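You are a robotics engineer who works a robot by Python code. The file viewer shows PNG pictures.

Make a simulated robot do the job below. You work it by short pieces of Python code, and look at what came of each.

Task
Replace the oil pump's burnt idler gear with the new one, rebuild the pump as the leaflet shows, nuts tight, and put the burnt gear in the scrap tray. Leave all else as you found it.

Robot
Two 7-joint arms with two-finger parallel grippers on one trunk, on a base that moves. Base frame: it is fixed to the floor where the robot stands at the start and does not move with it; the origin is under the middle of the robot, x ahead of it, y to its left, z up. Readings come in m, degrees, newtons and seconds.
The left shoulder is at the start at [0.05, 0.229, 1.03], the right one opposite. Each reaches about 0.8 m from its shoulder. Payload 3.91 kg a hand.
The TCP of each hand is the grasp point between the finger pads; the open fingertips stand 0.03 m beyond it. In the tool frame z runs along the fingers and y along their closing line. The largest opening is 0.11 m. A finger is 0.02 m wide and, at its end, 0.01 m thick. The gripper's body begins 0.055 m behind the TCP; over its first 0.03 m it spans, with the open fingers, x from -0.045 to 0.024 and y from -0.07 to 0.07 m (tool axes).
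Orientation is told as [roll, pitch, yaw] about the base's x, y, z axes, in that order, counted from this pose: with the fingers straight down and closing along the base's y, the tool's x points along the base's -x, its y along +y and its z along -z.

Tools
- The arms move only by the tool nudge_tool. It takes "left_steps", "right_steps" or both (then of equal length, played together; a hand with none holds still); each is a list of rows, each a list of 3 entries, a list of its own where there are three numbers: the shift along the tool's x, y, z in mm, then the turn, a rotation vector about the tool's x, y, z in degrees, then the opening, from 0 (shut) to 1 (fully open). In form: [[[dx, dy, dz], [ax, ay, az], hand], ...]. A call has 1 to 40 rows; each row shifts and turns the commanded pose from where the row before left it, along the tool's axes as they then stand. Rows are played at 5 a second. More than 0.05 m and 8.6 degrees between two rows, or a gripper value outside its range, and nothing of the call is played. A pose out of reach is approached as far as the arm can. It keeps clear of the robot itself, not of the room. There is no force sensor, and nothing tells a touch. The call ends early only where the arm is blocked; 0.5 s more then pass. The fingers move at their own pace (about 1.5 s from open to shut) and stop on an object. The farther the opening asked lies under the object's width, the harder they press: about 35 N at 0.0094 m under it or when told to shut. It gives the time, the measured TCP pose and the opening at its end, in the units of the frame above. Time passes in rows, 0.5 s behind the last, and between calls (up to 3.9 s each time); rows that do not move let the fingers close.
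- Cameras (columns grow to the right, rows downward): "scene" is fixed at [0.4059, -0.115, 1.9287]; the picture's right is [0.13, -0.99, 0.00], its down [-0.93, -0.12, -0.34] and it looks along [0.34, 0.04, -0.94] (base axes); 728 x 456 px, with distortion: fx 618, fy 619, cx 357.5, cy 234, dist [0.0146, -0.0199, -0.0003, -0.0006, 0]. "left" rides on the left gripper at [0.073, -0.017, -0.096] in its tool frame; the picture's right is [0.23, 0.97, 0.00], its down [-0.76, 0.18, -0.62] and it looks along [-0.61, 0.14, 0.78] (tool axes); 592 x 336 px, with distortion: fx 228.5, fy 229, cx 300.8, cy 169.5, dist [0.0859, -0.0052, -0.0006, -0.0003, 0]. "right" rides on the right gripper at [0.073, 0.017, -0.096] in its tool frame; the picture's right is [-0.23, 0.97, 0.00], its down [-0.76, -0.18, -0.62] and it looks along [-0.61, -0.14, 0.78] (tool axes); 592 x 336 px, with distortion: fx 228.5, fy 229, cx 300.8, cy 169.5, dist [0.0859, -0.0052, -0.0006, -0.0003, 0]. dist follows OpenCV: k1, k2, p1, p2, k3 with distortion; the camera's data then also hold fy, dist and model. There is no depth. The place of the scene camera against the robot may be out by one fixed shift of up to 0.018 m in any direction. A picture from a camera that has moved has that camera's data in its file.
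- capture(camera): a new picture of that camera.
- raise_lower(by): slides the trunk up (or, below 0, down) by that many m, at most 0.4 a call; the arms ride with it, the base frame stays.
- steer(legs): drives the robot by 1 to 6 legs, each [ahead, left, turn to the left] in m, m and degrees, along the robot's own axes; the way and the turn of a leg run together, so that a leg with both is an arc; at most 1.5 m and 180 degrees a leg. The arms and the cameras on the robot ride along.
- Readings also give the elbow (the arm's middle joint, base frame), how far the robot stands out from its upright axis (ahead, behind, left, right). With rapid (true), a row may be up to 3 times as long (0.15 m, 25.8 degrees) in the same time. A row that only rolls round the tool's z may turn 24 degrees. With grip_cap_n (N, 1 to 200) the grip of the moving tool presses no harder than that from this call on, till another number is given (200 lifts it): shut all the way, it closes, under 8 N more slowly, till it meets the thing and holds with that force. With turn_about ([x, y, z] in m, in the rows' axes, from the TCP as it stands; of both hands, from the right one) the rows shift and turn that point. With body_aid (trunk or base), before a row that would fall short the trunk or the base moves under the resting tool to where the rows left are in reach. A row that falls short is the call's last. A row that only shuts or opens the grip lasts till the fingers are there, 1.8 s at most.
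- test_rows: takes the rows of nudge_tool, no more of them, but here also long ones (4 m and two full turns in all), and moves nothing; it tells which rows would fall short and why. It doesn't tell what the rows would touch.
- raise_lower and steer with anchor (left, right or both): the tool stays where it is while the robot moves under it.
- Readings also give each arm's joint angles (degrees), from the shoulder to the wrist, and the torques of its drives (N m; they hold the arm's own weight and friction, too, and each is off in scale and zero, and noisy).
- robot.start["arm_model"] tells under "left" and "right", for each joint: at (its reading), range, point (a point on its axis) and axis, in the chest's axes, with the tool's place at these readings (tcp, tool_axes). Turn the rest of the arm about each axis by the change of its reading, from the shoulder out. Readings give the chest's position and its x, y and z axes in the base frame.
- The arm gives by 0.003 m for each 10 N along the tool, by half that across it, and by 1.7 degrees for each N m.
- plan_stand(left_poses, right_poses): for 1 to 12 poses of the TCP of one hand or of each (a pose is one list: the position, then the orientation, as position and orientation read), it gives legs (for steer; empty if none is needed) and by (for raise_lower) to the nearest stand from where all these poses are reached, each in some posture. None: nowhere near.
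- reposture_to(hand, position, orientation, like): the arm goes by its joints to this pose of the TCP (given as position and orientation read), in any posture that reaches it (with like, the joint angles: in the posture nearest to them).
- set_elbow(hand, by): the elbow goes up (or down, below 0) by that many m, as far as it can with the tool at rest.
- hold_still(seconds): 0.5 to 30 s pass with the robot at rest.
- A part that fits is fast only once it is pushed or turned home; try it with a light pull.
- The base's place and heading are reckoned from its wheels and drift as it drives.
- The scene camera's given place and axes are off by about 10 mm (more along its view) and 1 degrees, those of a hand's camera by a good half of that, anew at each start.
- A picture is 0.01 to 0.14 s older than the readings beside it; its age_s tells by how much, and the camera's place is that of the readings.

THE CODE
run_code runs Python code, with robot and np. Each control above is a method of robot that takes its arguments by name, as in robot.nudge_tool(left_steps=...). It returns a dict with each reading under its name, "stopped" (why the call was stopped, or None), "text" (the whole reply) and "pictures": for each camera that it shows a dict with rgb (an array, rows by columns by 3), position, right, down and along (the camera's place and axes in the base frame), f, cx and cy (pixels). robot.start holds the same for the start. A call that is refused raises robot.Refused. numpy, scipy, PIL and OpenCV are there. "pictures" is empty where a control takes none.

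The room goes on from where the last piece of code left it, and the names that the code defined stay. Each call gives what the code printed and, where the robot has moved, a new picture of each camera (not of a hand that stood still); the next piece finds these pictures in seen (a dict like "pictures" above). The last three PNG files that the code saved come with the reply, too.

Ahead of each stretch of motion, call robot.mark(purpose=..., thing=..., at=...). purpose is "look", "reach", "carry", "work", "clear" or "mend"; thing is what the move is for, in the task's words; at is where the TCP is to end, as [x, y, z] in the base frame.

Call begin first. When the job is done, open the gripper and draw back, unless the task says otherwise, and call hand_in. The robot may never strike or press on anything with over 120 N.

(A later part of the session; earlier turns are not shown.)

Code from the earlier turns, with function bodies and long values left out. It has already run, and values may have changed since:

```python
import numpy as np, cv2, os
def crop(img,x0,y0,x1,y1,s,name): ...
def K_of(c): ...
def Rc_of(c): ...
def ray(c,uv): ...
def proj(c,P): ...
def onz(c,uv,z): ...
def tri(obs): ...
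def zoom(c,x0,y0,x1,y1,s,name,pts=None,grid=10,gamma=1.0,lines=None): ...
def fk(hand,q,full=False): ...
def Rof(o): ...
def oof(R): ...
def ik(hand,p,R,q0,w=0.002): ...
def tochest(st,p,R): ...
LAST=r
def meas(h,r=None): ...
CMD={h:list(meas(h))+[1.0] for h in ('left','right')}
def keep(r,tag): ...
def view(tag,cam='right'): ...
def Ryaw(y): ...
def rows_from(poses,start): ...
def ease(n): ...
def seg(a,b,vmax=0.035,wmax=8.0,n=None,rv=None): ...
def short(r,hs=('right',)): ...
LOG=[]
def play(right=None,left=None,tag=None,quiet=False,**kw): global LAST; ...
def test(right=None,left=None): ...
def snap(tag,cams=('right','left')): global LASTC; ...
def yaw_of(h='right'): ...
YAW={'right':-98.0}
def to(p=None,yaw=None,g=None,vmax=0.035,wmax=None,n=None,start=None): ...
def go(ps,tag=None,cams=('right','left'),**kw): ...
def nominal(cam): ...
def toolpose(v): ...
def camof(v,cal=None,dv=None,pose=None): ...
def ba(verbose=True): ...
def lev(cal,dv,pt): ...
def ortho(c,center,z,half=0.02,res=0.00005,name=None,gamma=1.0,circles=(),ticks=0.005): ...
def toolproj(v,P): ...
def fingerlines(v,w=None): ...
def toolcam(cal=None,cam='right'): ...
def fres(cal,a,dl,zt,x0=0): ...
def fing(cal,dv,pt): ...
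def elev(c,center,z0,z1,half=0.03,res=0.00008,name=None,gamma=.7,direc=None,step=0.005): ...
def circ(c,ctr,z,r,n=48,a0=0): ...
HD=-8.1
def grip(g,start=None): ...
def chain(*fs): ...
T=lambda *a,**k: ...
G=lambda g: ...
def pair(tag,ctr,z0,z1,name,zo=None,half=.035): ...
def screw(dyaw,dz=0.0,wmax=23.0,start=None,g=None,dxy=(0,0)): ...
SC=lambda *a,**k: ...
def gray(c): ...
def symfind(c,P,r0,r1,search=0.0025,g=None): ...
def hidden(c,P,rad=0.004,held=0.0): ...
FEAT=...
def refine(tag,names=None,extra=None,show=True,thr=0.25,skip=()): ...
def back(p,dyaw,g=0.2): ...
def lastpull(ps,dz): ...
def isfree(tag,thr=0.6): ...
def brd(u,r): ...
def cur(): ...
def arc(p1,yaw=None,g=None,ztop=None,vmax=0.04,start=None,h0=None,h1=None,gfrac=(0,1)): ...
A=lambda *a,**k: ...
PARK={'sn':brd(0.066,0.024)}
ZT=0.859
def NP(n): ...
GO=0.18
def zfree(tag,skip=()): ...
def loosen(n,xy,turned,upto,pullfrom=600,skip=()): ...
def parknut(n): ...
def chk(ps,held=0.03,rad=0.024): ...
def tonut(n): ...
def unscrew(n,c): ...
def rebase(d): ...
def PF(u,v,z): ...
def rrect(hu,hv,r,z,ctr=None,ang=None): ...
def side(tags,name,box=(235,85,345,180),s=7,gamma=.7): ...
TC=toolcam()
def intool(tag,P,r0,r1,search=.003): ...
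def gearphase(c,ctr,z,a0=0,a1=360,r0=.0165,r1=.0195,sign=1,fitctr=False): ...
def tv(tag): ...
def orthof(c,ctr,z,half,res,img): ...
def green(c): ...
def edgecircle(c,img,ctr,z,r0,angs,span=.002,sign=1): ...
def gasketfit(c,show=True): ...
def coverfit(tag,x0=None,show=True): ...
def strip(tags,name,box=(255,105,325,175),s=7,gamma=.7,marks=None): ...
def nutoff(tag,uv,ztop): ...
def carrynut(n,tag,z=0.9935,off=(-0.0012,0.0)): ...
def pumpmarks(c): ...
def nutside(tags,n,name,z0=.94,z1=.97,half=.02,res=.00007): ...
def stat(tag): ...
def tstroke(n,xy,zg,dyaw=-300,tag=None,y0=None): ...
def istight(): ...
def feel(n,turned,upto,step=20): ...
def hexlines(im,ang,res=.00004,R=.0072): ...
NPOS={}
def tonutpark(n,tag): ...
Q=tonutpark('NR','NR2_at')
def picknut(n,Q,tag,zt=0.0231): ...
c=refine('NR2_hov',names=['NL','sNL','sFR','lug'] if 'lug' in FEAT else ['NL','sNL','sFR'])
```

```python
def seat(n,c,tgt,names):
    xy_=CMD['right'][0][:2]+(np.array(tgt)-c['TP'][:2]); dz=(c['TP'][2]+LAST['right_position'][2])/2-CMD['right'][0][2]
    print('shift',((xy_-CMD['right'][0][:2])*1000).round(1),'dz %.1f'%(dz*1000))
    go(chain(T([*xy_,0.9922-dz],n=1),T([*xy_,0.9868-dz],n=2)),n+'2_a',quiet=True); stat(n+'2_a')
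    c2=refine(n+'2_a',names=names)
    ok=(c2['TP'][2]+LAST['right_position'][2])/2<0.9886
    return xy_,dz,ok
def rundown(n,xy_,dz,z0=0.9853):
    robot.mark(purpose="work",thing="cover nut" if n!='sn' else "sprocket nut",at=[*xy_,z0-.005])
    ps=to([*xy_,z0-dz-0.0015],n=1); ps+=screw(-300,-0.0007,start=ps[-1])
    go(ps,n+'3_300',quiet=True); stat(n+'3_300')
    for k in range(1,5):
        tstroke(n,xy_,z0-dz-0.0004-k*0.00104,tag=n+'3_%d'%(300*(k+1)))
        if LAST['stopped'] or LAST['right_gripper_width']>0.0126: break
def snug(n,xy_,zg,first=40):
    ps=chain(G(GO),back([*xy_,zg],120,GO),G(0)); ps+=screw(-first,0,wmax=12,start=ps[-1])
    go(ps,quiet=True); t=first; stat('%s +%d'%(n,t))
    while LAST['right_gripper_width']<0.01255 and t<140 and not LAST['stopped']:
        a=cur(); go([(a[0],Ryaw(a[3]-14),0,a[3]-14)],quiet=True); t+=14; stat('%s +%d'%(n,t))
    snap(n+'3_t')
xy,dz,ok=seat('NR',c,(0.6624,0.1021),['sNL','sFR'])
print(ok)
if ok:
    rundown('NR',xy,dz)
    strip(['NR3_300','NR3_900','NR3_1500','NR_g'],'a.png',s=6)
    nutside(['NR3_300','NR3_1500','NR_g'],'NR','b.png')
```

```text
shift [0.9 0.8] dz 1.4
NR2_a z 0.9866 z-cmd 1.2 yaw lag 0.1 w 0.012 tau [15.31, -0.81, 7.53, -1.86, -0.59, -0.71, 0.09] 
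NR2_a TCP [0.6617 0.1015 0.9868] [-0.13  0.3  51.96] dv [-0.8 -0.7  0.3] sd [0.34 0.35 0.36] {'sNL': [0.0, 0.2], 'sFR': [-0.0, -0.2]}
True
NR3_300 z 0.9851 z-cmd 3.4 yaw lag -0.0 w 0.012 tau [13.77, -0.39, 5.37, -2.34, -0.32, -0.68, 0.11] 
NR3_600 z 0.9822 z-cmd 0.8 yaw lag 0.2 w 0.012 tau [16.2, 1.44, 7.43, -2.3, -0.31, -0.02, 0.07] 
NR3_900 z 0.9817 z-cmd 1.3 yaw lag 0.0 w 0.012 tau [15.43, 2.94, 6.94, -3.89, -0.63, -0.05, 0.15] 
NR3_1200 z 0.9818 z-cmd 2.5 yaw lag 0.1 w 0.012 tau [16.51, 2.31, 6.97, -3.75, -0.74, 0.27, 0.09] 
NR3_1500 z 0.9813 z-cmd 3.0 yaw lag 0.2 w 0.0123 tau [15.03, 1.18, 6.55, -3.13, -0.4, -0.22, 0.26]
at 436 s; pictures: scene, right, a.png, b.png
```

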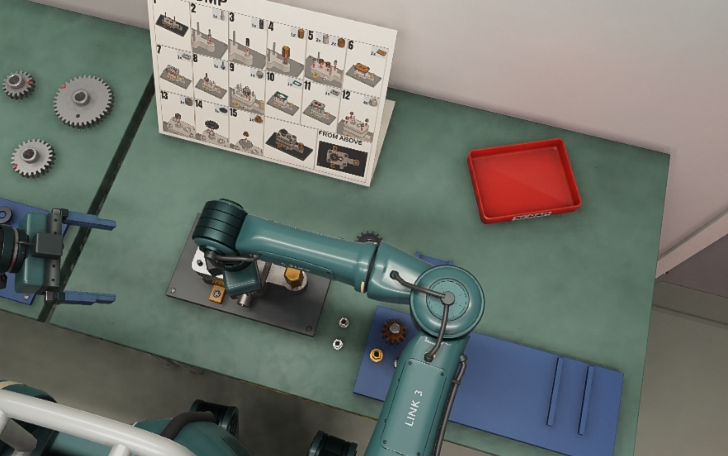

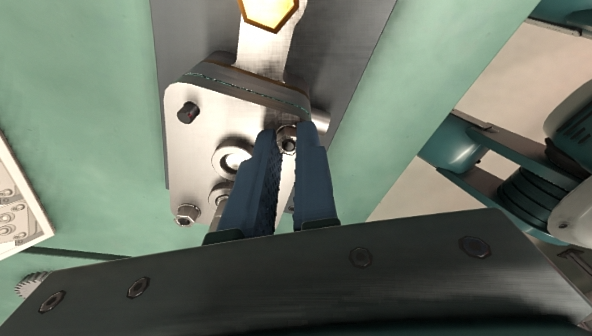

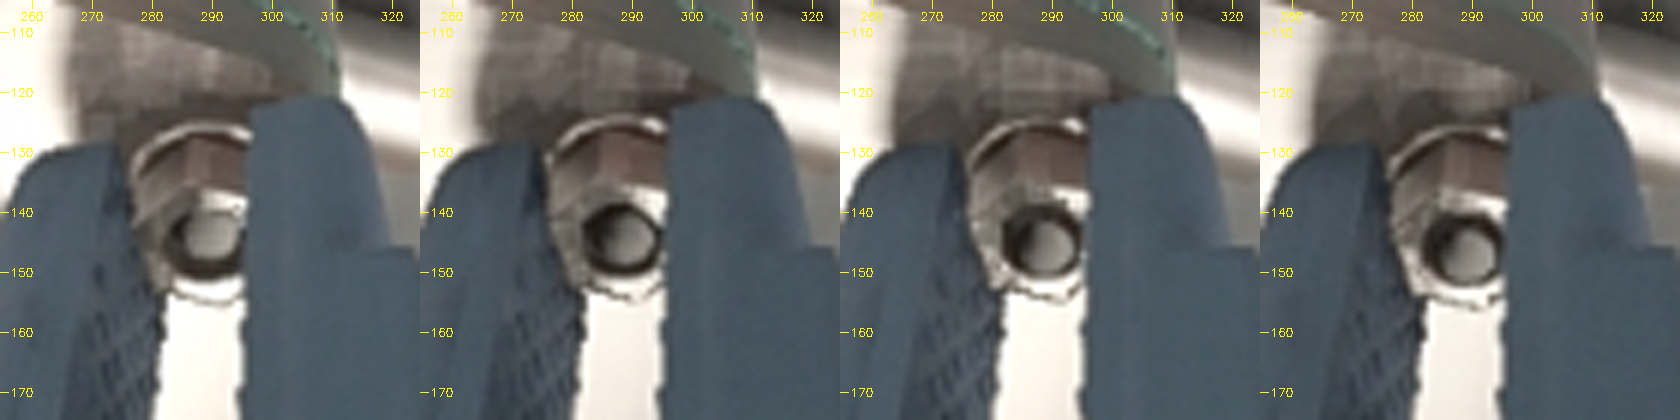

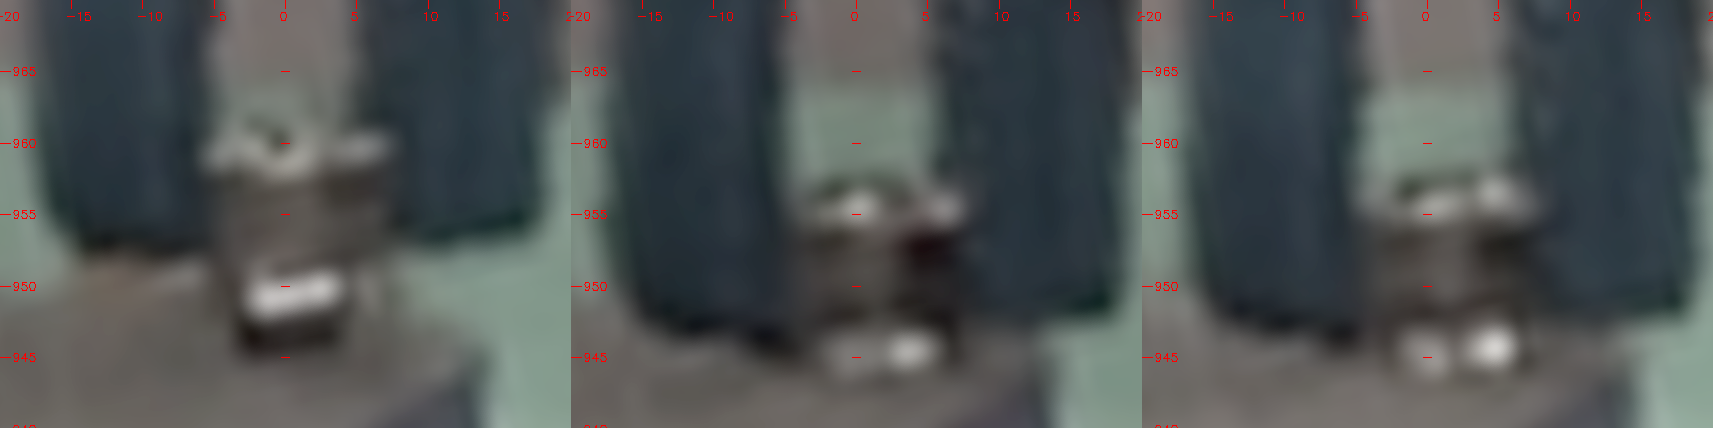

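```python
def finish(n,maxsteps=2):
    for i in range(maxsteps):
        if LAST['right_gripper_width']>=0.01265 or LAST['right_joint angles'][6]>156: break
        a=cur(); go([(a[0],Ryaw(a[3]-13),0,a[3]-13)],quiet=True); stat(n+' +13')
    snap(n+'3_t'); print(LAST['right_joint angles'])
    return LAST['right_gripper_width']>=0.01255
if finish('NR'):
    Q=tonutpark('FR','FR2_at')
    side(['cov_over','FR2_at'],'b.png')
```

```text
NR +13 z 0.9814 z-cmd 3.1 yaw lag 0.5 w 0.0133 tau [15.58, 0.94, 7.4, -3.49, -0.48, -0.22, 0.27] 
[96.6, 9.5, -93.6, 98.0, -83.5, 86.8, 161.6]
rows 29 clear mm ['shaft 37', 'cap 30']
right t 442.9 pos [ 0.6273 -0.0527  0.8916] ori [-0.1, -0.2, -97.9] w 0.0224 | meas-cmd mm [ 0.4 -1.   1. ] deg [-0.2  0.1  0.2] 
   q [77.7, 39.7, -89.9, 118.8, -101.9, 88.0, -10.0] tau [12.61, 0.08, 5.93, 1.37, 0.03, -0.06, 0.08] stopped None
FR2_at TCP [ 0.6282 -0.052   0.8907] [ -0.1   -0.19 -97.88] dv [ 0.9  1.5 -0.4] sd [0.51 0.15 1.  ] {'sNR': [0.0, -0.1]}
nut in tool [ 1.43 -0.77 20.94] 0.6036038398742676
at 443 s; pictures: scene, right, a.png, b.png
```

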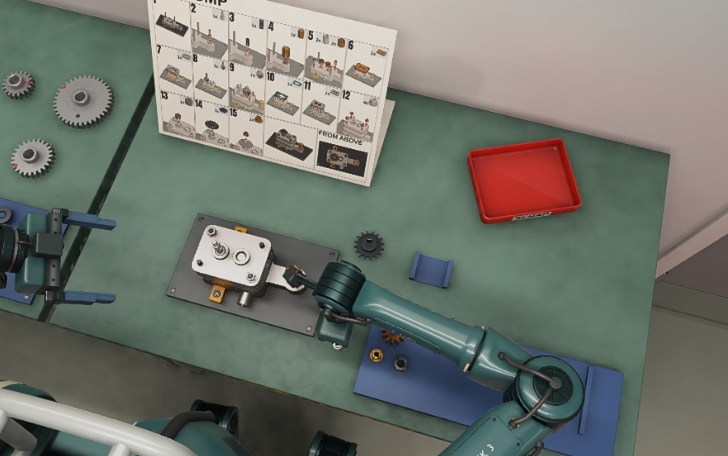

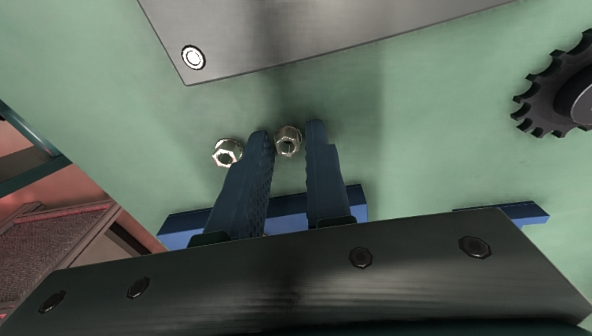

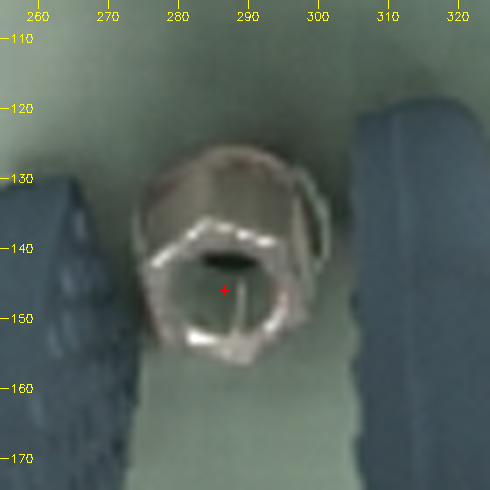

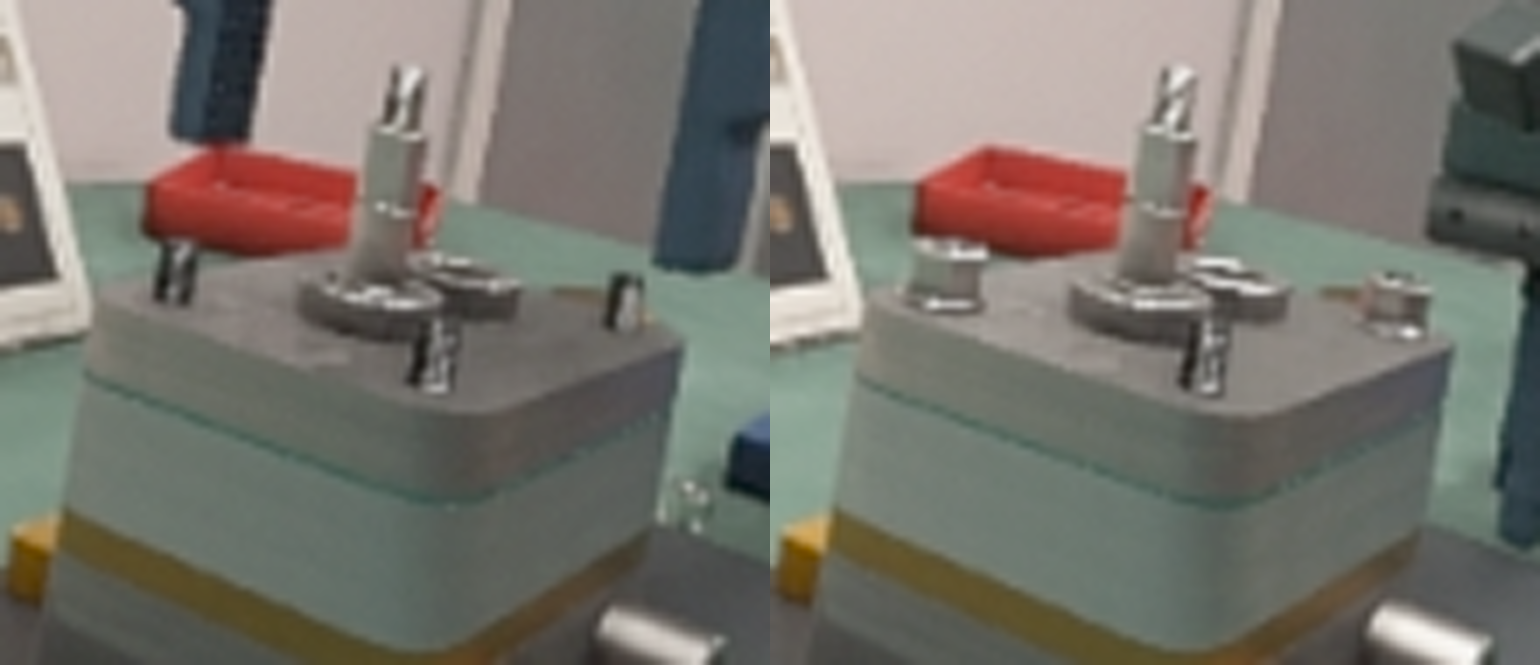

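```python
import inspect
picknut('FR',Q,'FR2_g'); print(LAST['right_gripper_width'])
carrynut('FR','FR2_hov',off=(-0.0004,0))
c=refine('FR2_hov',names=['idl','sFR','sNL','spr'])
c0=refine('FR_1500',names=['idl','sFR','sNL','spr'])
print(LAST['right_position'],LAST['right_gripper_width'])
strip(['FR_1500','FR2_hov'],'a.png')
```

```text
right t 443.6 pos [ 0.6271 -0.0498  0.8938] ori [-0.1, -0.2, -97.9] w 0.012 | meas-cmd mm [0.8 0.3 1. ] deg [-0.2  0.1  0.2] 
   q [77.9, 39.3, -89.7, 118.8, -101.7, 88.3, -9.6] tau [12.7, 0.32, 6.01, 1.33, 0.03, -0.04, 0.04] stopped None
0.012
rows 24 clear mm ['shaft 38', 'cap 29']
right t 448.9 pos [0.7161 0.0952 0.9958] ori [0.0, 0.1, 52.0] w 0.0119 | meas-cmd mm [-0.9  0.7  2.3] deg [-0.1  0.1  0.1] 
   q [92.8, 8.1, -86.8, 86.0, -87.5, 93.8, -160.9] tau [16.1, 0.55, 6.32, -0.31, 0.05, 0.01, 0.11] stopped None
FR2_hov TCP [0.7162 0.0933 0.9946] [-0.16  0.14 51.96] dv [-0.1 -1.5 -0.2] sd [0.25 0.36 0.35] {'idl': [0.4, -0.0], 'sFR': [-0.2, -0.0], 'sNL': [-0.4, -0.0]}
FR_1500 TCP [0.7175 0.095  0.9901] [-0.06  0.4  51.6 ] dv [-1.3 -1.7  0.1] sd [0.29 0.4  0.37] {'idl': [0.5, 0.0], 'sFR': [-0.1, -0.1], 'sNL': [-0.5, 0.1]}
[0.7161, 0.0952, 0.9958] 0.0119
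at 449 s; pictures: scene, right, a.png
```

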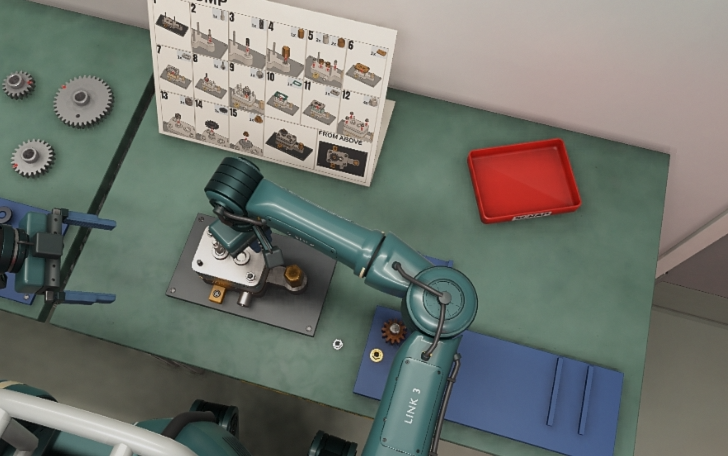

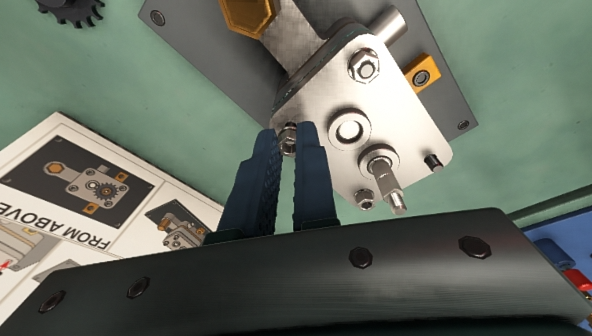

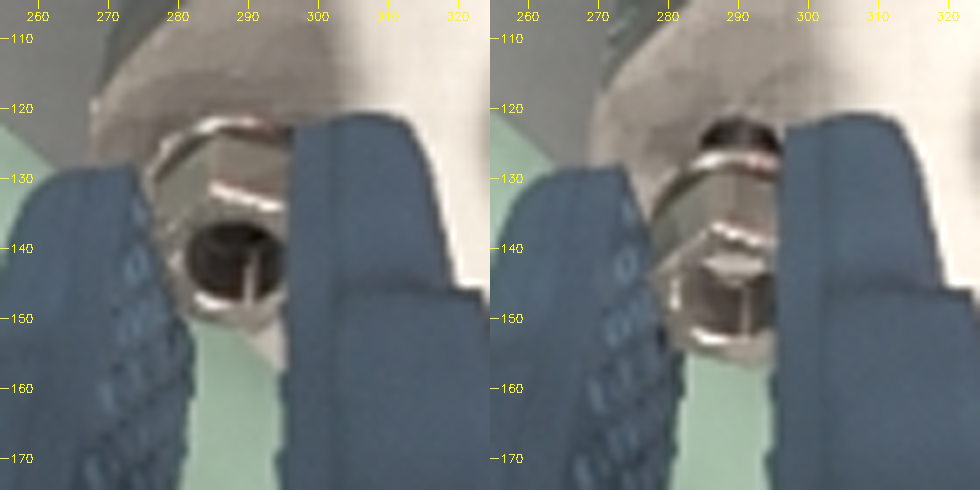

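```python
strip(['NR2_hov','FR2_g','FR2_hov'],'a.png',box=(265,115,315,170),s=8)
nutside(['FR_1500','FR2_hov'],'FR','b.png',z0=.94,z1=.98)
for t in ['FL2_hov','NR2_hov','FR2_g','FR2_hov','FR_1500']:
    try:
        Qq,s=intool(t,[0,0,.0231],.002,.0055,search=.003); print(t,(Qq*1000).round(2),round(s,2),proj(TC,[Qq]).round(1))
    except Exception as e: print(t,e)
```

```text
FL2_hov [-0.68  0.14 23.1 ] 0.39 [[289.2 146.7]]
NR2_hov [-1.01  0.23 23.1 ] 0.38 [[289.5 147.2]]
FR2_g [-0.12  0.45 23.1 ] 0.24 [[289.5 145.8]]
FR2_hov [-1.76  0.44 23.1 ] 0.39 [[290.2 148.2]]
FR_1500 [ 2.72  0.55 23.1 ] 0.61 [[288.4 141.6]]
at 449 s; pictures: a.png, b.png
```

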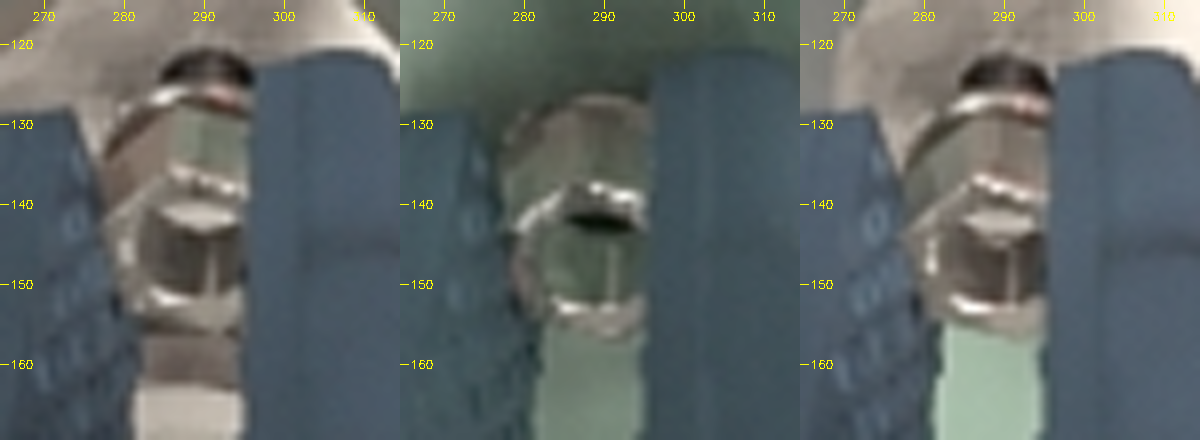

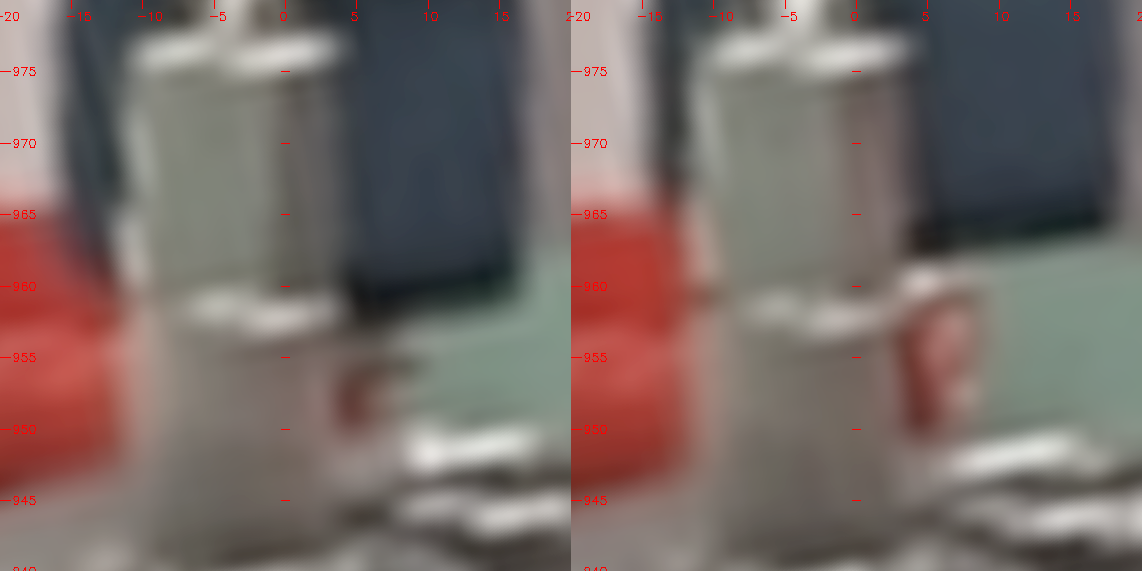

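```python
xy,dz,ok=seat('FR',c,(0.7171,0.0942),['idl','sFR','sNL','spr']); print(ok)
strip(['NR2_a','FR2_hov','FR2_a'],'a.png',box=(265,110,315,165),s=8)
```

```text
shift [0.9 0.9] dz 1.7
FR2_a z 0.9919 z-cmd 6.8 yaw lag -0.1 w 0.012 tau [10.66, -1.03, 3.14, -0.52, 0.11, -0.32, 0.06] 
FR2_a TCP [0.7182 0.0946 0.9922] [-0.29 -0.07 51.77] dv [-1.  -1.5  0.8] sd [0.22 0.26 0.31] {'idl': [0.3, -0.1], 'sFR': [-0.2, 0.0], 'sNL': [-0.1, 0.1]}
False
at 450 s; pictures: scene, right, a.png
```

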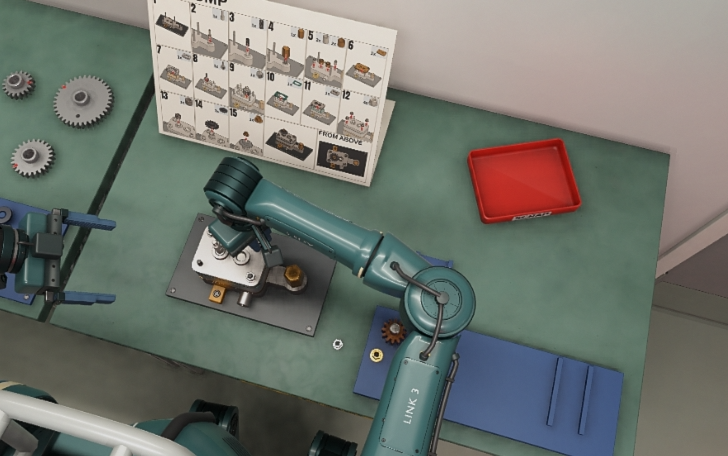

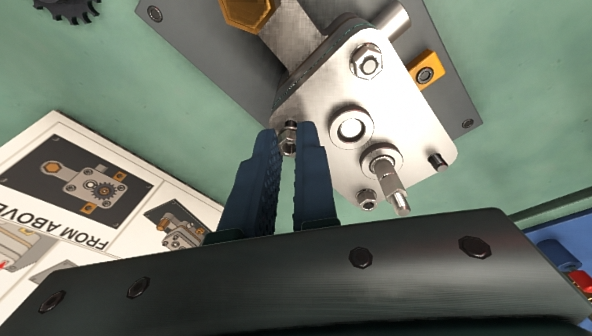

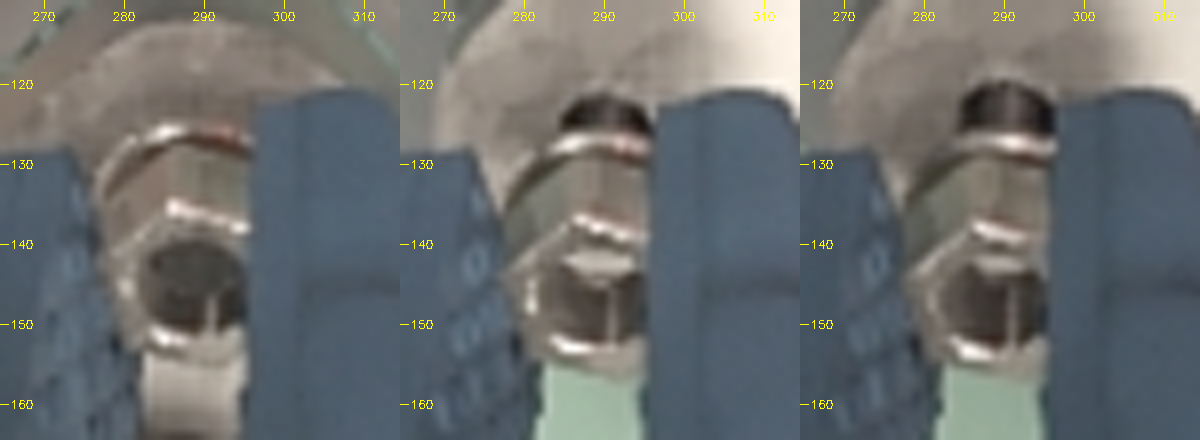

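```python
robot.mark(purpose="mend",thing="cover nut",at=[0.7171,0.0942,0.987])
xy=xy+np.array([-0.0012,-0.0005])
go(chain(T([*xy,0.9925-dz],n=1),T([*xy,0.9925-dz],n=1),T([*xy,0.9868-dz],n=2)),'FR2_b',quiet=True); stat('FR2_b')
c2=refine('FR2_b',names=['idl','sFR','sNL','spr'])
strip(['NR2_a','FR2_a','FR2_b'],'a.png',box=(265,110,315,165),s=8)
```

```text
FR2_b z 0.9858 z-cmd 0.7 yaw lag 0.0 w 0.0119 tau [15.54, -0.18, 7.09, -0.08, -0.01, -0.47, 0.08] 
FR2_b TCP [0.7163 0.0933 0.9868] [-0.18  0.27 51.88] dv [-1.5 -1.2  0.9] sd [0.2  0.22 0.3 ] {'idl': [0.2, -0.2], 'sFR': [-0.2, 0.0], 'sNL': [-0.0, 0.3]}
at 451 s; pictures: scene, right, a.png
```

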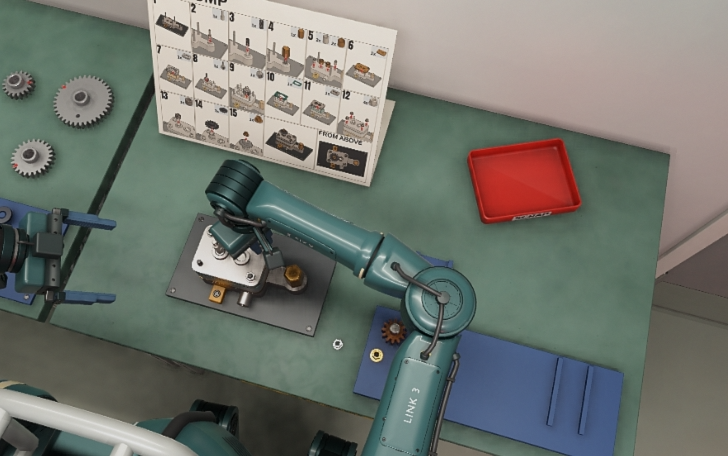

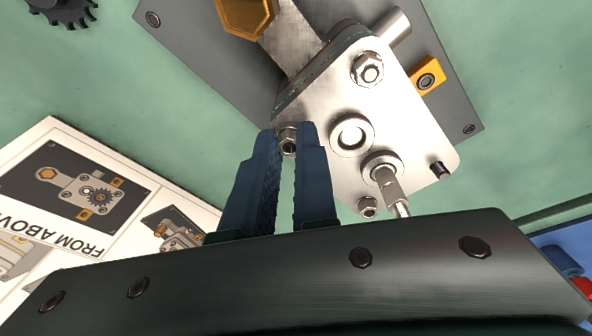

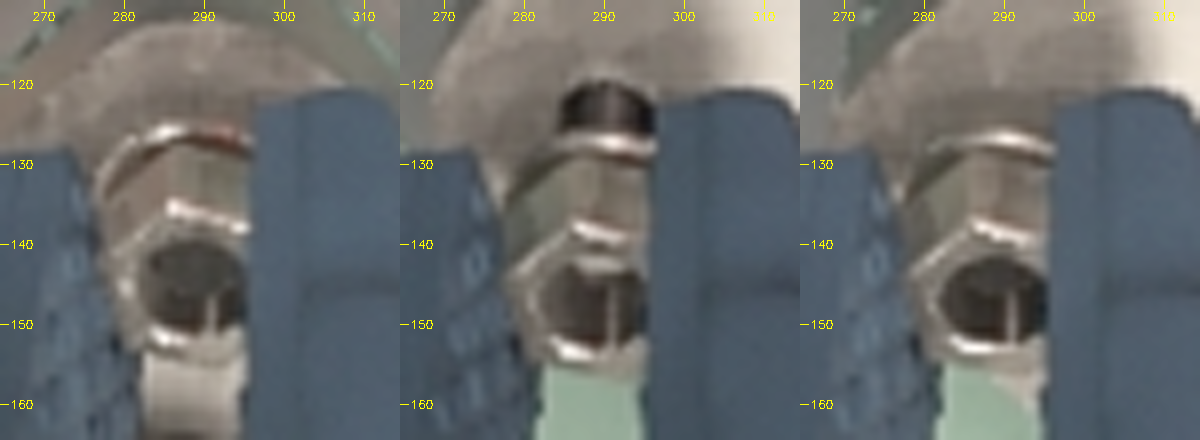

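```python
xy=xy+np.array([0.0005,0.0005])
rundown('FR',xy,0.0013)
ok=finish('FR'); print(ok)
strip(['FR3_300','FR3_900','FR3_t'],'a.png',box=(265,110,315,165),s=8)
```

```text
FR3_300 z 0.9848 z-cmd 3.0 yaw lag -0.3 w 0.0119 tau [14.78, -1.97, 6.28, -0.9, 0.19, -0.71, 0.09] 
FR3_600 z 0.9835 z-cmd 2.0 yaw lag 0.2 w 0.0119 tau [16.38, 0.61, 6.79, -0.9, 0.09, -0.08, 0.09] 
FR3_900 z 0.9832 z-cmd 2.7 yaw lag 0.2 w 0.0119 tau [16.62, 0.42, 6.7, -1.72, -0.28, -0.25, 0.11] 
FR3_1200 z 0.9818 z-cmd 2.4 yaw lag 0.1 w 0.0119 tau [16.71, 0.11, 6.41, -1.8, -0.2, -0.24, 0.11] 
FR3_1500 z 0.9803 z-cmd 1.9 yaw lag 0.0 w 0.0119 tau [16.95, 0.38, 6.48, -1.72, -0.31, -0.22, 0.15] 
FR +13 z 0.9803 z-cmd 1.9 yaw lag 0.3 w 0.0119 tau [17.79, 0.79, 7.54, -1.85, -0.32, -0.19, 0.15] 
FR +13 z 0.9803 z-cmd 1.9 yaw lag 0.1 w 0.0119 tau [16.54, 0.86, 6.63, -0.66, -0.02, 0.01, 0.17] 
[92.6, 8.0, -91.4, 86.1, -87.2, 89.0, 164.9]
False
at 486 s; pictures: scene, right, a.png
```

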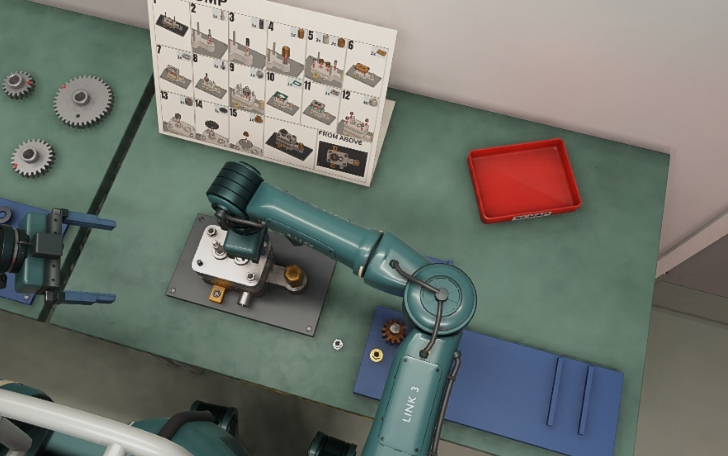

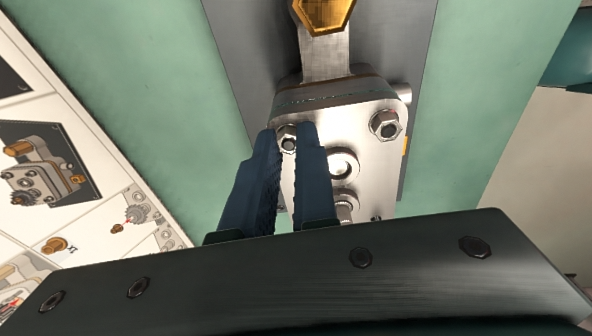

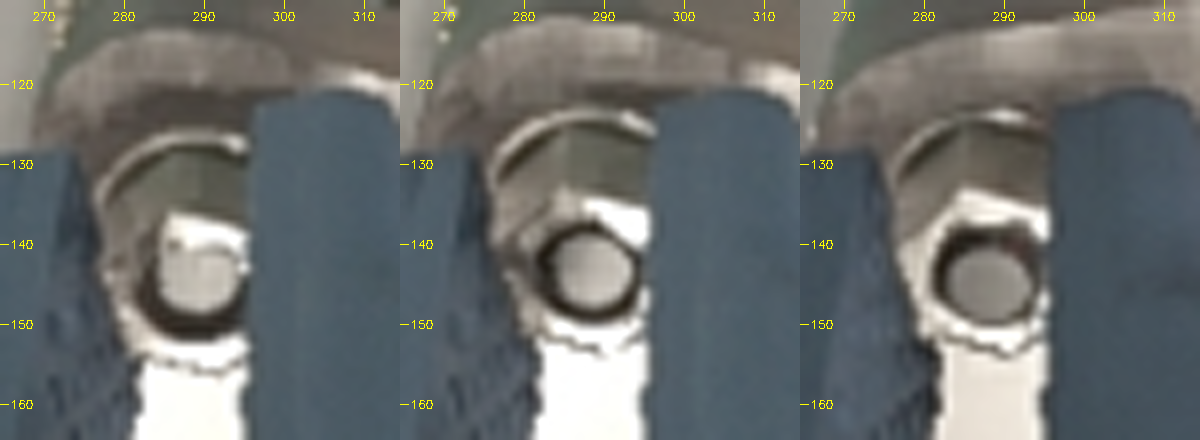

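```python
snug('FR',xy,0.9785,first=30)
strip(['FR3_1500','FR3_t'],'a.png',box=(265,110,315,165),s=8); print(YAW)
```

```text
FR +30 z 0.9795 z-cmd 1.0 yaw lag 0.3 w 0.0119 tau [16.47, -1.05, 6.74, 0.23, 0.25, -0.43, 0.18] 
FR +44 z 0.9795 z-cmd 1.0 yaw lag 0.3 w 0.012 tau [16.05, -1.31, 6.91, -0.08, 0.26, -0.48, 0.22] 
FR +58 z 0.9795 z-cmd 1.0 yaw lag 0.1 w 0.012 tau [16.87, -2.1, 7.99, -0.22, 0.34, -0.61, 0.23] 
FR +72 z 0.9795 z-cmd 1.0 yaw lag 0.2 w 0.0122 tau [16.11, -1.34, 8.15, -0.07, 0.4, -0.7, 0.25] 
FR +86 z 0.9794 z-cmd 0.9 yaw lag 0.7 w 0.0122 tau [16.97, -1.22, 7.63, -0.7, 0.34, -0.38, 0.31] 
FR +100 z 0.9804 z-cmd 1.9 yaw lag 0.7 w 0.0135 tau [16.41, -0.24, 6.76, -1.73, -0.01, -0.13, 0.27] 
{'right': np.float64(-254.09999999999997)}
at 493 s; pictures: scene, right, a.png
```

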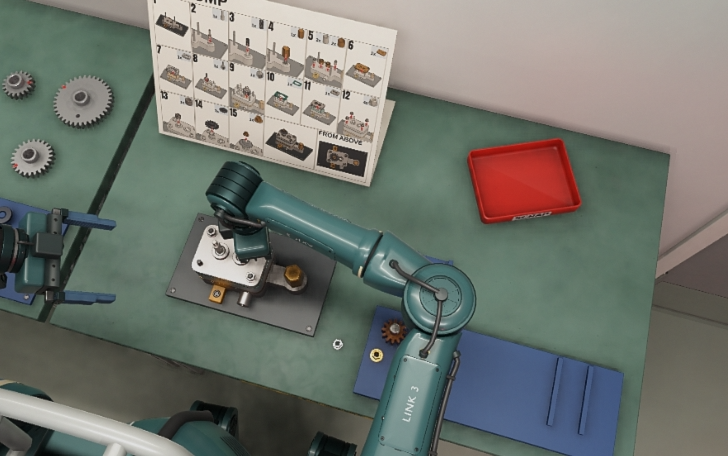

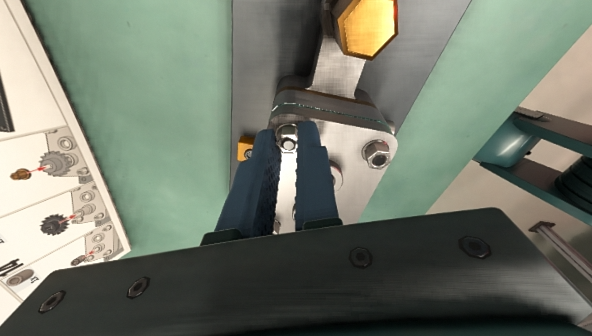

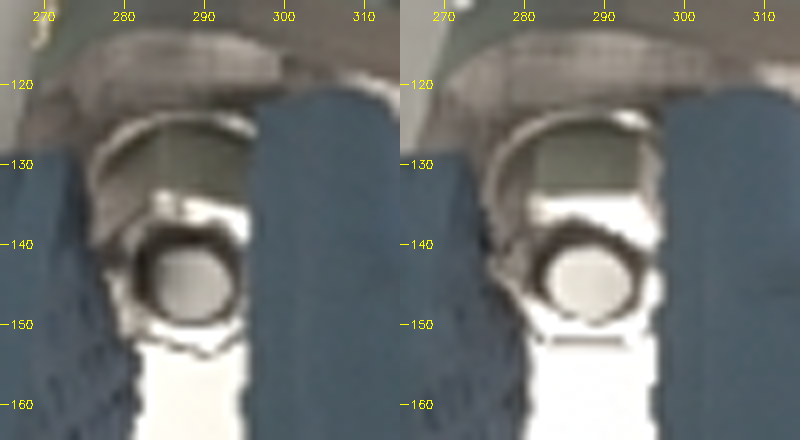

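```python
for tag,cm_,r in LOG:
    if 'right' in cm_:
        t=[v for k,v in r.items() if 'time' in k or k=='t']
        p=r['right_position']
        if p[2]<1.03 and r['right_gripper_width']<0.0145:
            print(t,p,r['right_orientation'][2],'q7',r['right_joint angles'][6],'tau7',r['right_joint torques'][6],'w',r['right_gripper_width'])
```

```text
[14.8] [0.7007, 0.1592, 1.0177] 111.5 q7 128.9 tau7 0.09 w 0.0121
[16.2] [0.7006, 0.1597, 1.0178] 171.8 q7 75.1 tau7 0.05 w 0.012
[19.0] [0.6995, 0.159, 1.0196] 51.7 q7 -156.9 tau7 0.06 w 0.012
[19.5] [0.6996, 0.1591, 1.0201] 51.6 q7 -156.8 tau7 0.09 w 0.012
[24.1] [0.6997, 0.1593, 1.0198] 111.5 q7 130.0 tau7 0.06 w 0.012
[27.6] [0.6992, 0.1603, 1.0209] 51.8 q7 -156.9 tau7 0.1 w 0.012
[32.1] [0.6989, 0.1602, 1.0205] 111.7 q7 130.1 tau7 0.05 w 0.012
[35.5] [0.699, 0.1608, 1.0227] 52.0 q7 -157.0 tau7 0.07 w 0.012
[40.2] [0.6988, 0.1607, 1.0223] 111.9 q7 130.3 tau7 0.08 w 0.012
[43.6] [0.6997, 0.16, 1.0245] 51.9 q7 -157.0 tau7 0.06 w 0.012
[51.2] [0.6991, 0.1603, 1.0287] 51.9 q7 -157.2 tau7 0.08 w 0.012
[54.4] [0.5769, -0.1144, 0.9267] -8.2 q7 -101.8 tau7 0.05 w 0.012
[83.6] [0.73, 0.1825, 0.9786] 111.9 q7 131.1 tau7 0.08 w 0.0121
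[87.1] [0.7306, 0.1837, 0.9819] 52.0 q7 -163.1 tau7 0.05 w 0.0121
[94.8] [0.73, 0.1821, 0.9828] 51.9 q7 -162.9 tau7 0.03 w 0.0121
[102.4] [0.7301, 0.1824, 0.9829] 51.8 q7 -162.5 tau7 0.08 w 0.0121
[110.1] [0.7302, 0.1826, 0.9853] 52.2 q7 -163.0 tau7 0.07 w 0.0121
[117.7] [0.7297, 0.1832, 0.988] 51.9 q7 -162.7 tau7 0.05 w 0.0121
[122.7] [0.7011, -0.066, 0.8949] -98.3 q7 -20.8 tau7 0.06 w 0.0121
[130.4] [0.6623, 0.103, 0.9796] 111.6 q7 142.2 tau7 0.07 w 0.0119
[133.8] [0.6616, 0.1007, 0.9807] 51.5 q7 -150.6 tau7 0.05 w 0.0119
[141.4] [0.6623, 0.1026, 0.9832] 51.7 q7 -150.5 tau7 0.04 w 0.0119
[149.0] [0.6625, 0.1031, 0.9836] 51.6 q7 -150.7 tau7 0.05 w 0.0119
[156.6] [0.6617, 0.1026, 0.9853] 51.6 q7 -150.7 tau7 0.09 w 0.0119
[164.2] [0.6634, 0.1019, 0.9897] 51.9 q7 -151.1 tau7 0.12 w 0.0119
[169.4] [0.6648, -0.0593, 0.8944] -98.2 q7 -14.1 tau7 0.01 w 0.0119
[176.4] [0.7178, 0.0948, 0.9814] 111.6 q7 133.3 tau7 0.06 w 0.0121
[179.8] [0.7185, 0.0951, 0.9835] 51.8 q7 -161.1 tau7 0.05 w 0.0121
[187.4] [0.7193, 0.0952, 0.9817] 51.5 q7 -160.9 tau7 0.05 w 0.0121
[195.0] [0.7186, 0.0961, 0.9851] 51.7 q7 -160.9 tau7 0.05 w 0.0121
[203.0] [0.7189, 0.0945, 0.9853] 51.6 q7 -160.8 tau7 0.07 w 0.0121
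[210.7] [0.7185, 0.0972, 0.9897] 51.7 q7 -161.2 tau7 0.11 w 0.0121
[215.8] [0.626, -0.052, 0.8954] -98.5 q7 -7.3 tau7 0.11 w 0.0121
[222.5] [0.6745, 0.1895, 0.9786] 111.4 q7 143.4 tau7 0.06 w 0.0122
[225.9] [0.6758, 0.1892, 0.9798] 51.8 q7 -151.4 tau7 0.05 w 0.0121
[233.5] [0.6751, 0.1899, 0.9832] 51.9 q7 -151.6 tau7 0.09 w 0.0121
[241.1] [0.6749, 0.1897, 0.9837] 51.6 q7 -151.2 tau7 0.04 w 0.0121
[248.7] [0.6745, 0.1886, 0.9845] 51.9 q7 -151.5 tau7 0.06 w 0.0121
[256.4] [0.6745, 0.1903, 0.9889] 51.8 q7 -151.3 tau7 0.06 w 0.0121
[261.4] [0.5892, -0.0481, 0.8939] -98.6 q7 -0.3 tau7 0.04 w 0.0121
[326.6] [0.7015, -0.0652, 0.8945] -98.2 q7 -21.2 tau7 0.08 w 0.012
[331.8] [0.7298, 0.1805, 0.9946] 52.0 q7 -162.5 tau7 0.11 w 0.012
[332.7] [0.7299, 0.1816, 0.9876] 52.0 q7 -162.4 tau7 0.07 w 0.012
[333.3] [0.7321, 0.1816, 0.9862] 52.0 q7 -162.5 tau7 0.06 w 0.012
[336.7] [0.7305, 0.1817, 0.9847] 111.7 q7 137.1 tau7 0.1 w 0.012
[344.3] [0.7314, 0.1819, 0.9826] 111.7 q7 137.1 tau7 0.1 w 0.012
[352.1] [0.7302, 0.182, 0.9821] 111.9 q7 137.1 tau7 0.1 w 0.012
[359.1] [0.7306, 0.1815, 0.9817] 171.9 q7 77.1 tau7 0.11 w 0.012
[359.7] [0.7305, 0.1815, 0.9816] 151.9 q7 97.1 tau7 0.1 w 0.012
[360.3] [0.7311, 0.1808, 0.9809] 131.7 q7 117.2 tau7 0.12 w 0.012
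[360.9] [0.731, 0.1808, 0.9809] 111.8 q7 137.2 tau7 0.05 w 0.012
[365.5] [0.7309, 0.1807, 0.9805] 52.1 q7 -162.7 tau7 0.13 w 0.012
[366.1] [0.7308, 0.1808, 0.9804] 32.0 q7 -142.4 tau7 0.09 w 0.012
[366.8] [0.7307, 0.1809, 0.9804] 11.9 q7 -122.5 tau7 0.08 w 0.012
[367.5] [0.7299, 0.1814, 0.9809] -8.3 q7 -102.2 tau7 0.11 w 0.012
[368.1] [0.73, 0.1814, 0.9808] -28.3 q7 -82.2 tau7 0.12 w 0.012
[368.8] [0.73, 0.1815, 0.9808] -48.4 q7 -62.2 tau7 0.09 w 0.012
[369.4] [0.7301, 0.1816, 0.9807] -68.3 q7 -42.3 tau7 0.1 w 0.012
[370.0] [0.7302, 0.1816, 0.9806] -88.3 q7 -22.4 tau7 0.13 w 0.012
[370.5] [0.7303, 0.1816, 0.9806] -108.1 q7 -2.6 tau7 0.07 w 0.012
[371.2] [0.7304, 0.1816, 0.9805] -128.0 q7 17.1 tau7 0.05 w 0.012
[371.9] [0.7305, 0.1817, 0.9805] -148.2 q7 37.4 tau7 0.1 w 0.012
[372.4] [0.7304, 0.1816, 0.9805] -168.0 q7 57.3 tau7 0.13 w 0.012
[373.2] [0.7304, 0.1815, 0.9804] 171.7 q7 77.6 tau7 0.15 w 0.012
[373.7] [0.7303, 0.1815, 0.9804] 151.9 q7 97.4 tau7 0.14 w 0.012
[375.0] [0.7303, 0.1813, 0.9803] 132.0 q7 117.1 tau7 0.09 w 0.012
[375.6] [0.7303, 0.1813, 0.9803] 112.0 q7 137.0 tau7 0.19 w 0.012
[376.2] [0.7303, 0.1813, 0.9803] 104.3 q7 144.6 tau7 0.19 w 0.012
[376.9] [0.7303, 0.1814, 0.9803] 96.3 q7 152.5 tau7 0.2 w 0.012
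[377.5] [0.7302, 0.1815, 0.9802] 88.2 q7 160.6 tau7 0.2 w 0.012
[378.0] [0.7302, 0.1814, 0.9802] 80.2 q7 168.4 tau7 0.26 w 0.0121
[380.9] [0.7296, 0.1822, 0.9806] -160.1 q7 49.2 tau7 0.11 w 0.0121
[381.5] [0.7296, 0.1822, 0.9805] -171.6 q7 60.6 tau7 0.22 w 0.0121
[382.3] [0.7297, 0.1823, 0.9805] 176.2 q7 72.8 tau7 0.21 w 0.0127
[384.5] [0.7301, 0.1823, 0.9806] 162.4 q7 86.6 tau7 0.19 w 0.0132
[391.3] [0.6658, -0.0573, 0.8933] -97.9 q7 -15.3 tau7 0.11 w 0.0121
[396.6] [0.662, 0.1019, 0.9946] 52.0 q7 -150.3 tau7 0.03 w 0.012
[401.5] [0.6625, 0.1019, 0.9866] 52.0 q7 -150.4 tau7 0.09 w 0.012
[405.1] [0.6626, 0.1021, 0.9851] 111.9 q7 149.0 tau7 0.11 w 0.012
[413.0] [0.6621, 0.1034, 0.9822] 112.1 q7 149.3 tau7 0.07 w 0.012
[420.7] [0.6617, 0.1035, 0.9817] 111.9 q7 149.1 tau7 0.15 w 0.012
[428.3] [0.6618, 0.1032, 0.9818] 112.0 q7 148.9 tau7 0.09 w 0.012
[436.0] [0.6617, 0.1033, 0.9813] 112.1 q7 149.0 tau7 0.26 w 0.0123
[436.5] [0.662, 0.103, 0.9814] 99.4 q7 161.6 tau7 0.27 w 0.0133
[443.6] [0.6271, -0.0498, 0.8938] -97.9 q7 -9.6 tau7 0.04 w 0.012
[448.9] [0.7161, 0.0952, 0.9958] 52.0 q7 -160.9 tau7 0.11 w 0.0119
[449.8] [0.7188, 0.0961, 0.9919] 51.8 q7 -161.1 tau7 0.06 w 0.012
[451.0] [0.7178, 0.0944, 0.9858] 51.9 q7 -160.9 tau7 0.08 w 0.0119
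[454.6] [0.7184, 0.0948, 0.9848] 111.6 q7 139.1 tau7 0.09 w 0.0119
[462.2] [0.7188, 0.0961, 0.9835] 112.1 q7 138.7 tau7 0.09 w 0.0119
[470.0] [0.7171, 0.0954, 0.9832] 112.1 q7 138.7 tau7 0.11 w 0.0119
[477.6] [0.7179, 0.0957, 0.9818] 112.0 q7 138.7 tau7 0.11 w 0.0119
[485.2] [0.7178, 0.0958, 0.9803] 111.9 q7 139.0 tau7 0.15 w 0.0119
[485.8] [0.7181, 0.0959, 0.9803] 99.2 q7 151.6 tau7 0.15 w 0.0119
[486.4] [0.7182, 0.0959, 0.9803] 86.0 q7 164.9 tau7 0.17 w 0.0119
[490.2] [0.7192, 0.095, 0.9795] 176.2 q7 74.5 tau7 0.18 w 0.0119
[490.7] [0.7192, 0.0949, 0.9795] 162.2 q7 88.5 tau7 0.22 w 0.012
[491.5] [0.7191, 0.0949, 0.9795] 148.0 q7 102.8 tau7 0.23 w 0.012
[492.2] [0.719, 0.0949, 0.9795] 134.1 q7 116.7 tau7 0.25 w 0.0122
[492.7] [0.7189, 0.0949, 0.9794] 120.6 q7 130.2 tau7 0.31 w 0.0122
[493.3] [0.7182, 0.0962, 0.9804] 106.6 q7 144.3 tau7 0.27 w 0.0135
at 493 s; pictures: none, as the robot has not moved
```

```python
Q=tonutpark('NL','NL2_at')
```

```text
rows 28 clear mm ['shaft 37', 'cap 30']
right t 499.6 pos [ 0.5914 -0.0457  0.8933] ori [-0.1, 0.1, -98.2] w 0.0225 | meas-cmd mm [1.8 1.  2.7] deg [ 0.1  0.1 -0.1] 
   q [77.3, 40.9, -91.0, 126.4, -103.2, 88.2, -3.2] tau [11.34, 0.08, 5.44, 1.89, 0.01, -0.02, 0.08] stopped None
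NL2_at TCP [ 0.5917 -0.0456  0.8926] [ -0.12   0.06 -98.14] dv [ 0.7  0.8 -0.2] sd [0.22 0.18 1.  ] {'sNR': [0.0, -0.0]}
nut in tool [-0.66 -1.68 22.79] 0.6148473620414734
at 500 s; pictures: scene, right, a.png
```

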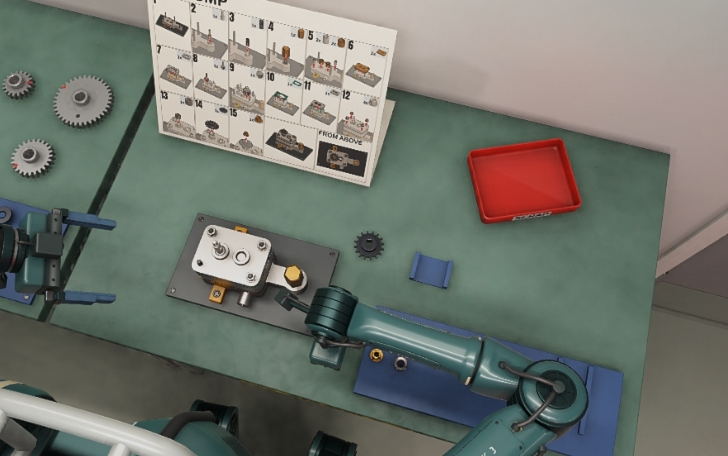

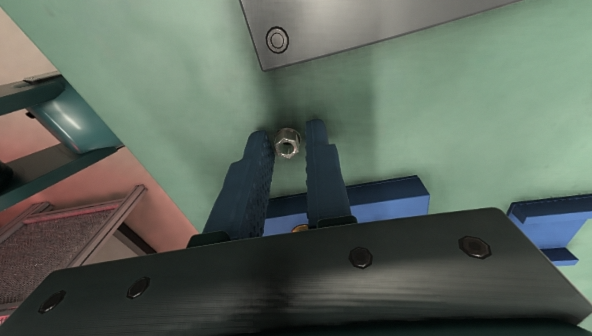

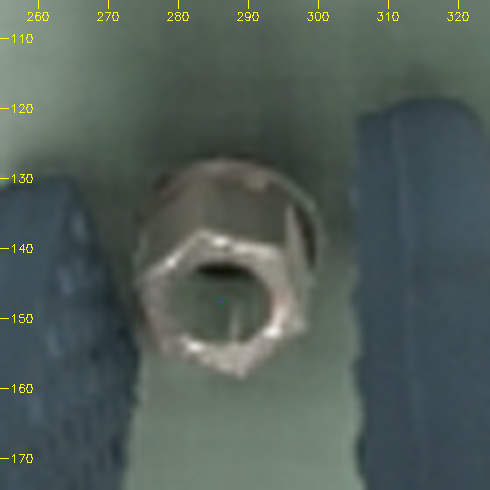

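```python
picknut('NL',Q+[-0.0004,0,0],'NL2_g'); print(LAST['right_gripper_width'])
carrynut('NL','NL2_hov',off=(-0.0002,0))
c=refine('NL2_hov',names=['idl','sFR','sNL','spr','sFL'])
c0=refine('NL_1500',names=['idl','sFR','sNL','spr','sFL'])
print(LAST['right_position'],LAST['right_gripper_width'])
Qq,s=intool('NL2_hov',[0,0,.0231],.002,.0055,search=.003); print((Qq*1000).round(2),s)
strip(['NL_1500','NR2_hov','NL2_hov'],'a.png',box=(265,110,315,165),s=8)
nutside(['NL_1500','NL2_hov'],'NL','b.png',z0=.94,z1=.98)
```

```text
right t 500.3 pos [ 0.5888 -0.0458  0.8923] ori [-0.2, 0.0, -98.1] w 0.0123 | meas-cmd mm [1.  1.7 1.4] deg [0.  0.2 0. ] 
   q [77.2, 41.1, -91.1, 126.8, -103.3, 88.3, -3.0] tau [11.7, 1.02, 5.5, 1.37, 0.06, -0.03, 0.1] stopped None
0.0123
rows 24 clear mm ['shaft 6', 'cap 67']
right t 505.6 pos [0.6744 0.1893 0.9953] ori [0.0, 0.0, 52.0] w 0.0122 | meas-cmd mm [0.2 0.4 1.8] deg [0.  0.  0.1] 
   q [92.1, -6.4, -86.3, 81.2, -88.5, 93.6, -151.3] tau [14.43, 0.74, 6.4, 0.06, 0.09, -0.01, 0.12] stopped None
NL2_hov TCP [0.6746 0.1879 0.9949] [ 0.06 -0.08 52.01] dv [-0.1 -1.7 -0.6] sd [0.36 0.21 0.45] {'idl': [0.8, -1.6], 'sNL': [-0.1, 0.1], 'spr': [-0.3, 0.1]}
NL_1500 TCP [0.6746 0.1891 0.9885] [-0.1   0.05 51.72] dv [-0.5 -0.6 -0.6] sd [0.36 0.18 0.41] {'idl': [0.7, -2.7], 'sNL': [-0.2, -0.2], 'spr': [-0.3, 0.2]}
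[0.6744, 0.1893, 0.9953] 0.0122
[-1.55 -0.05 23.1 ] 0.41793954372406006
at 506 s; pictures: scene, right, a.png, b.png
```

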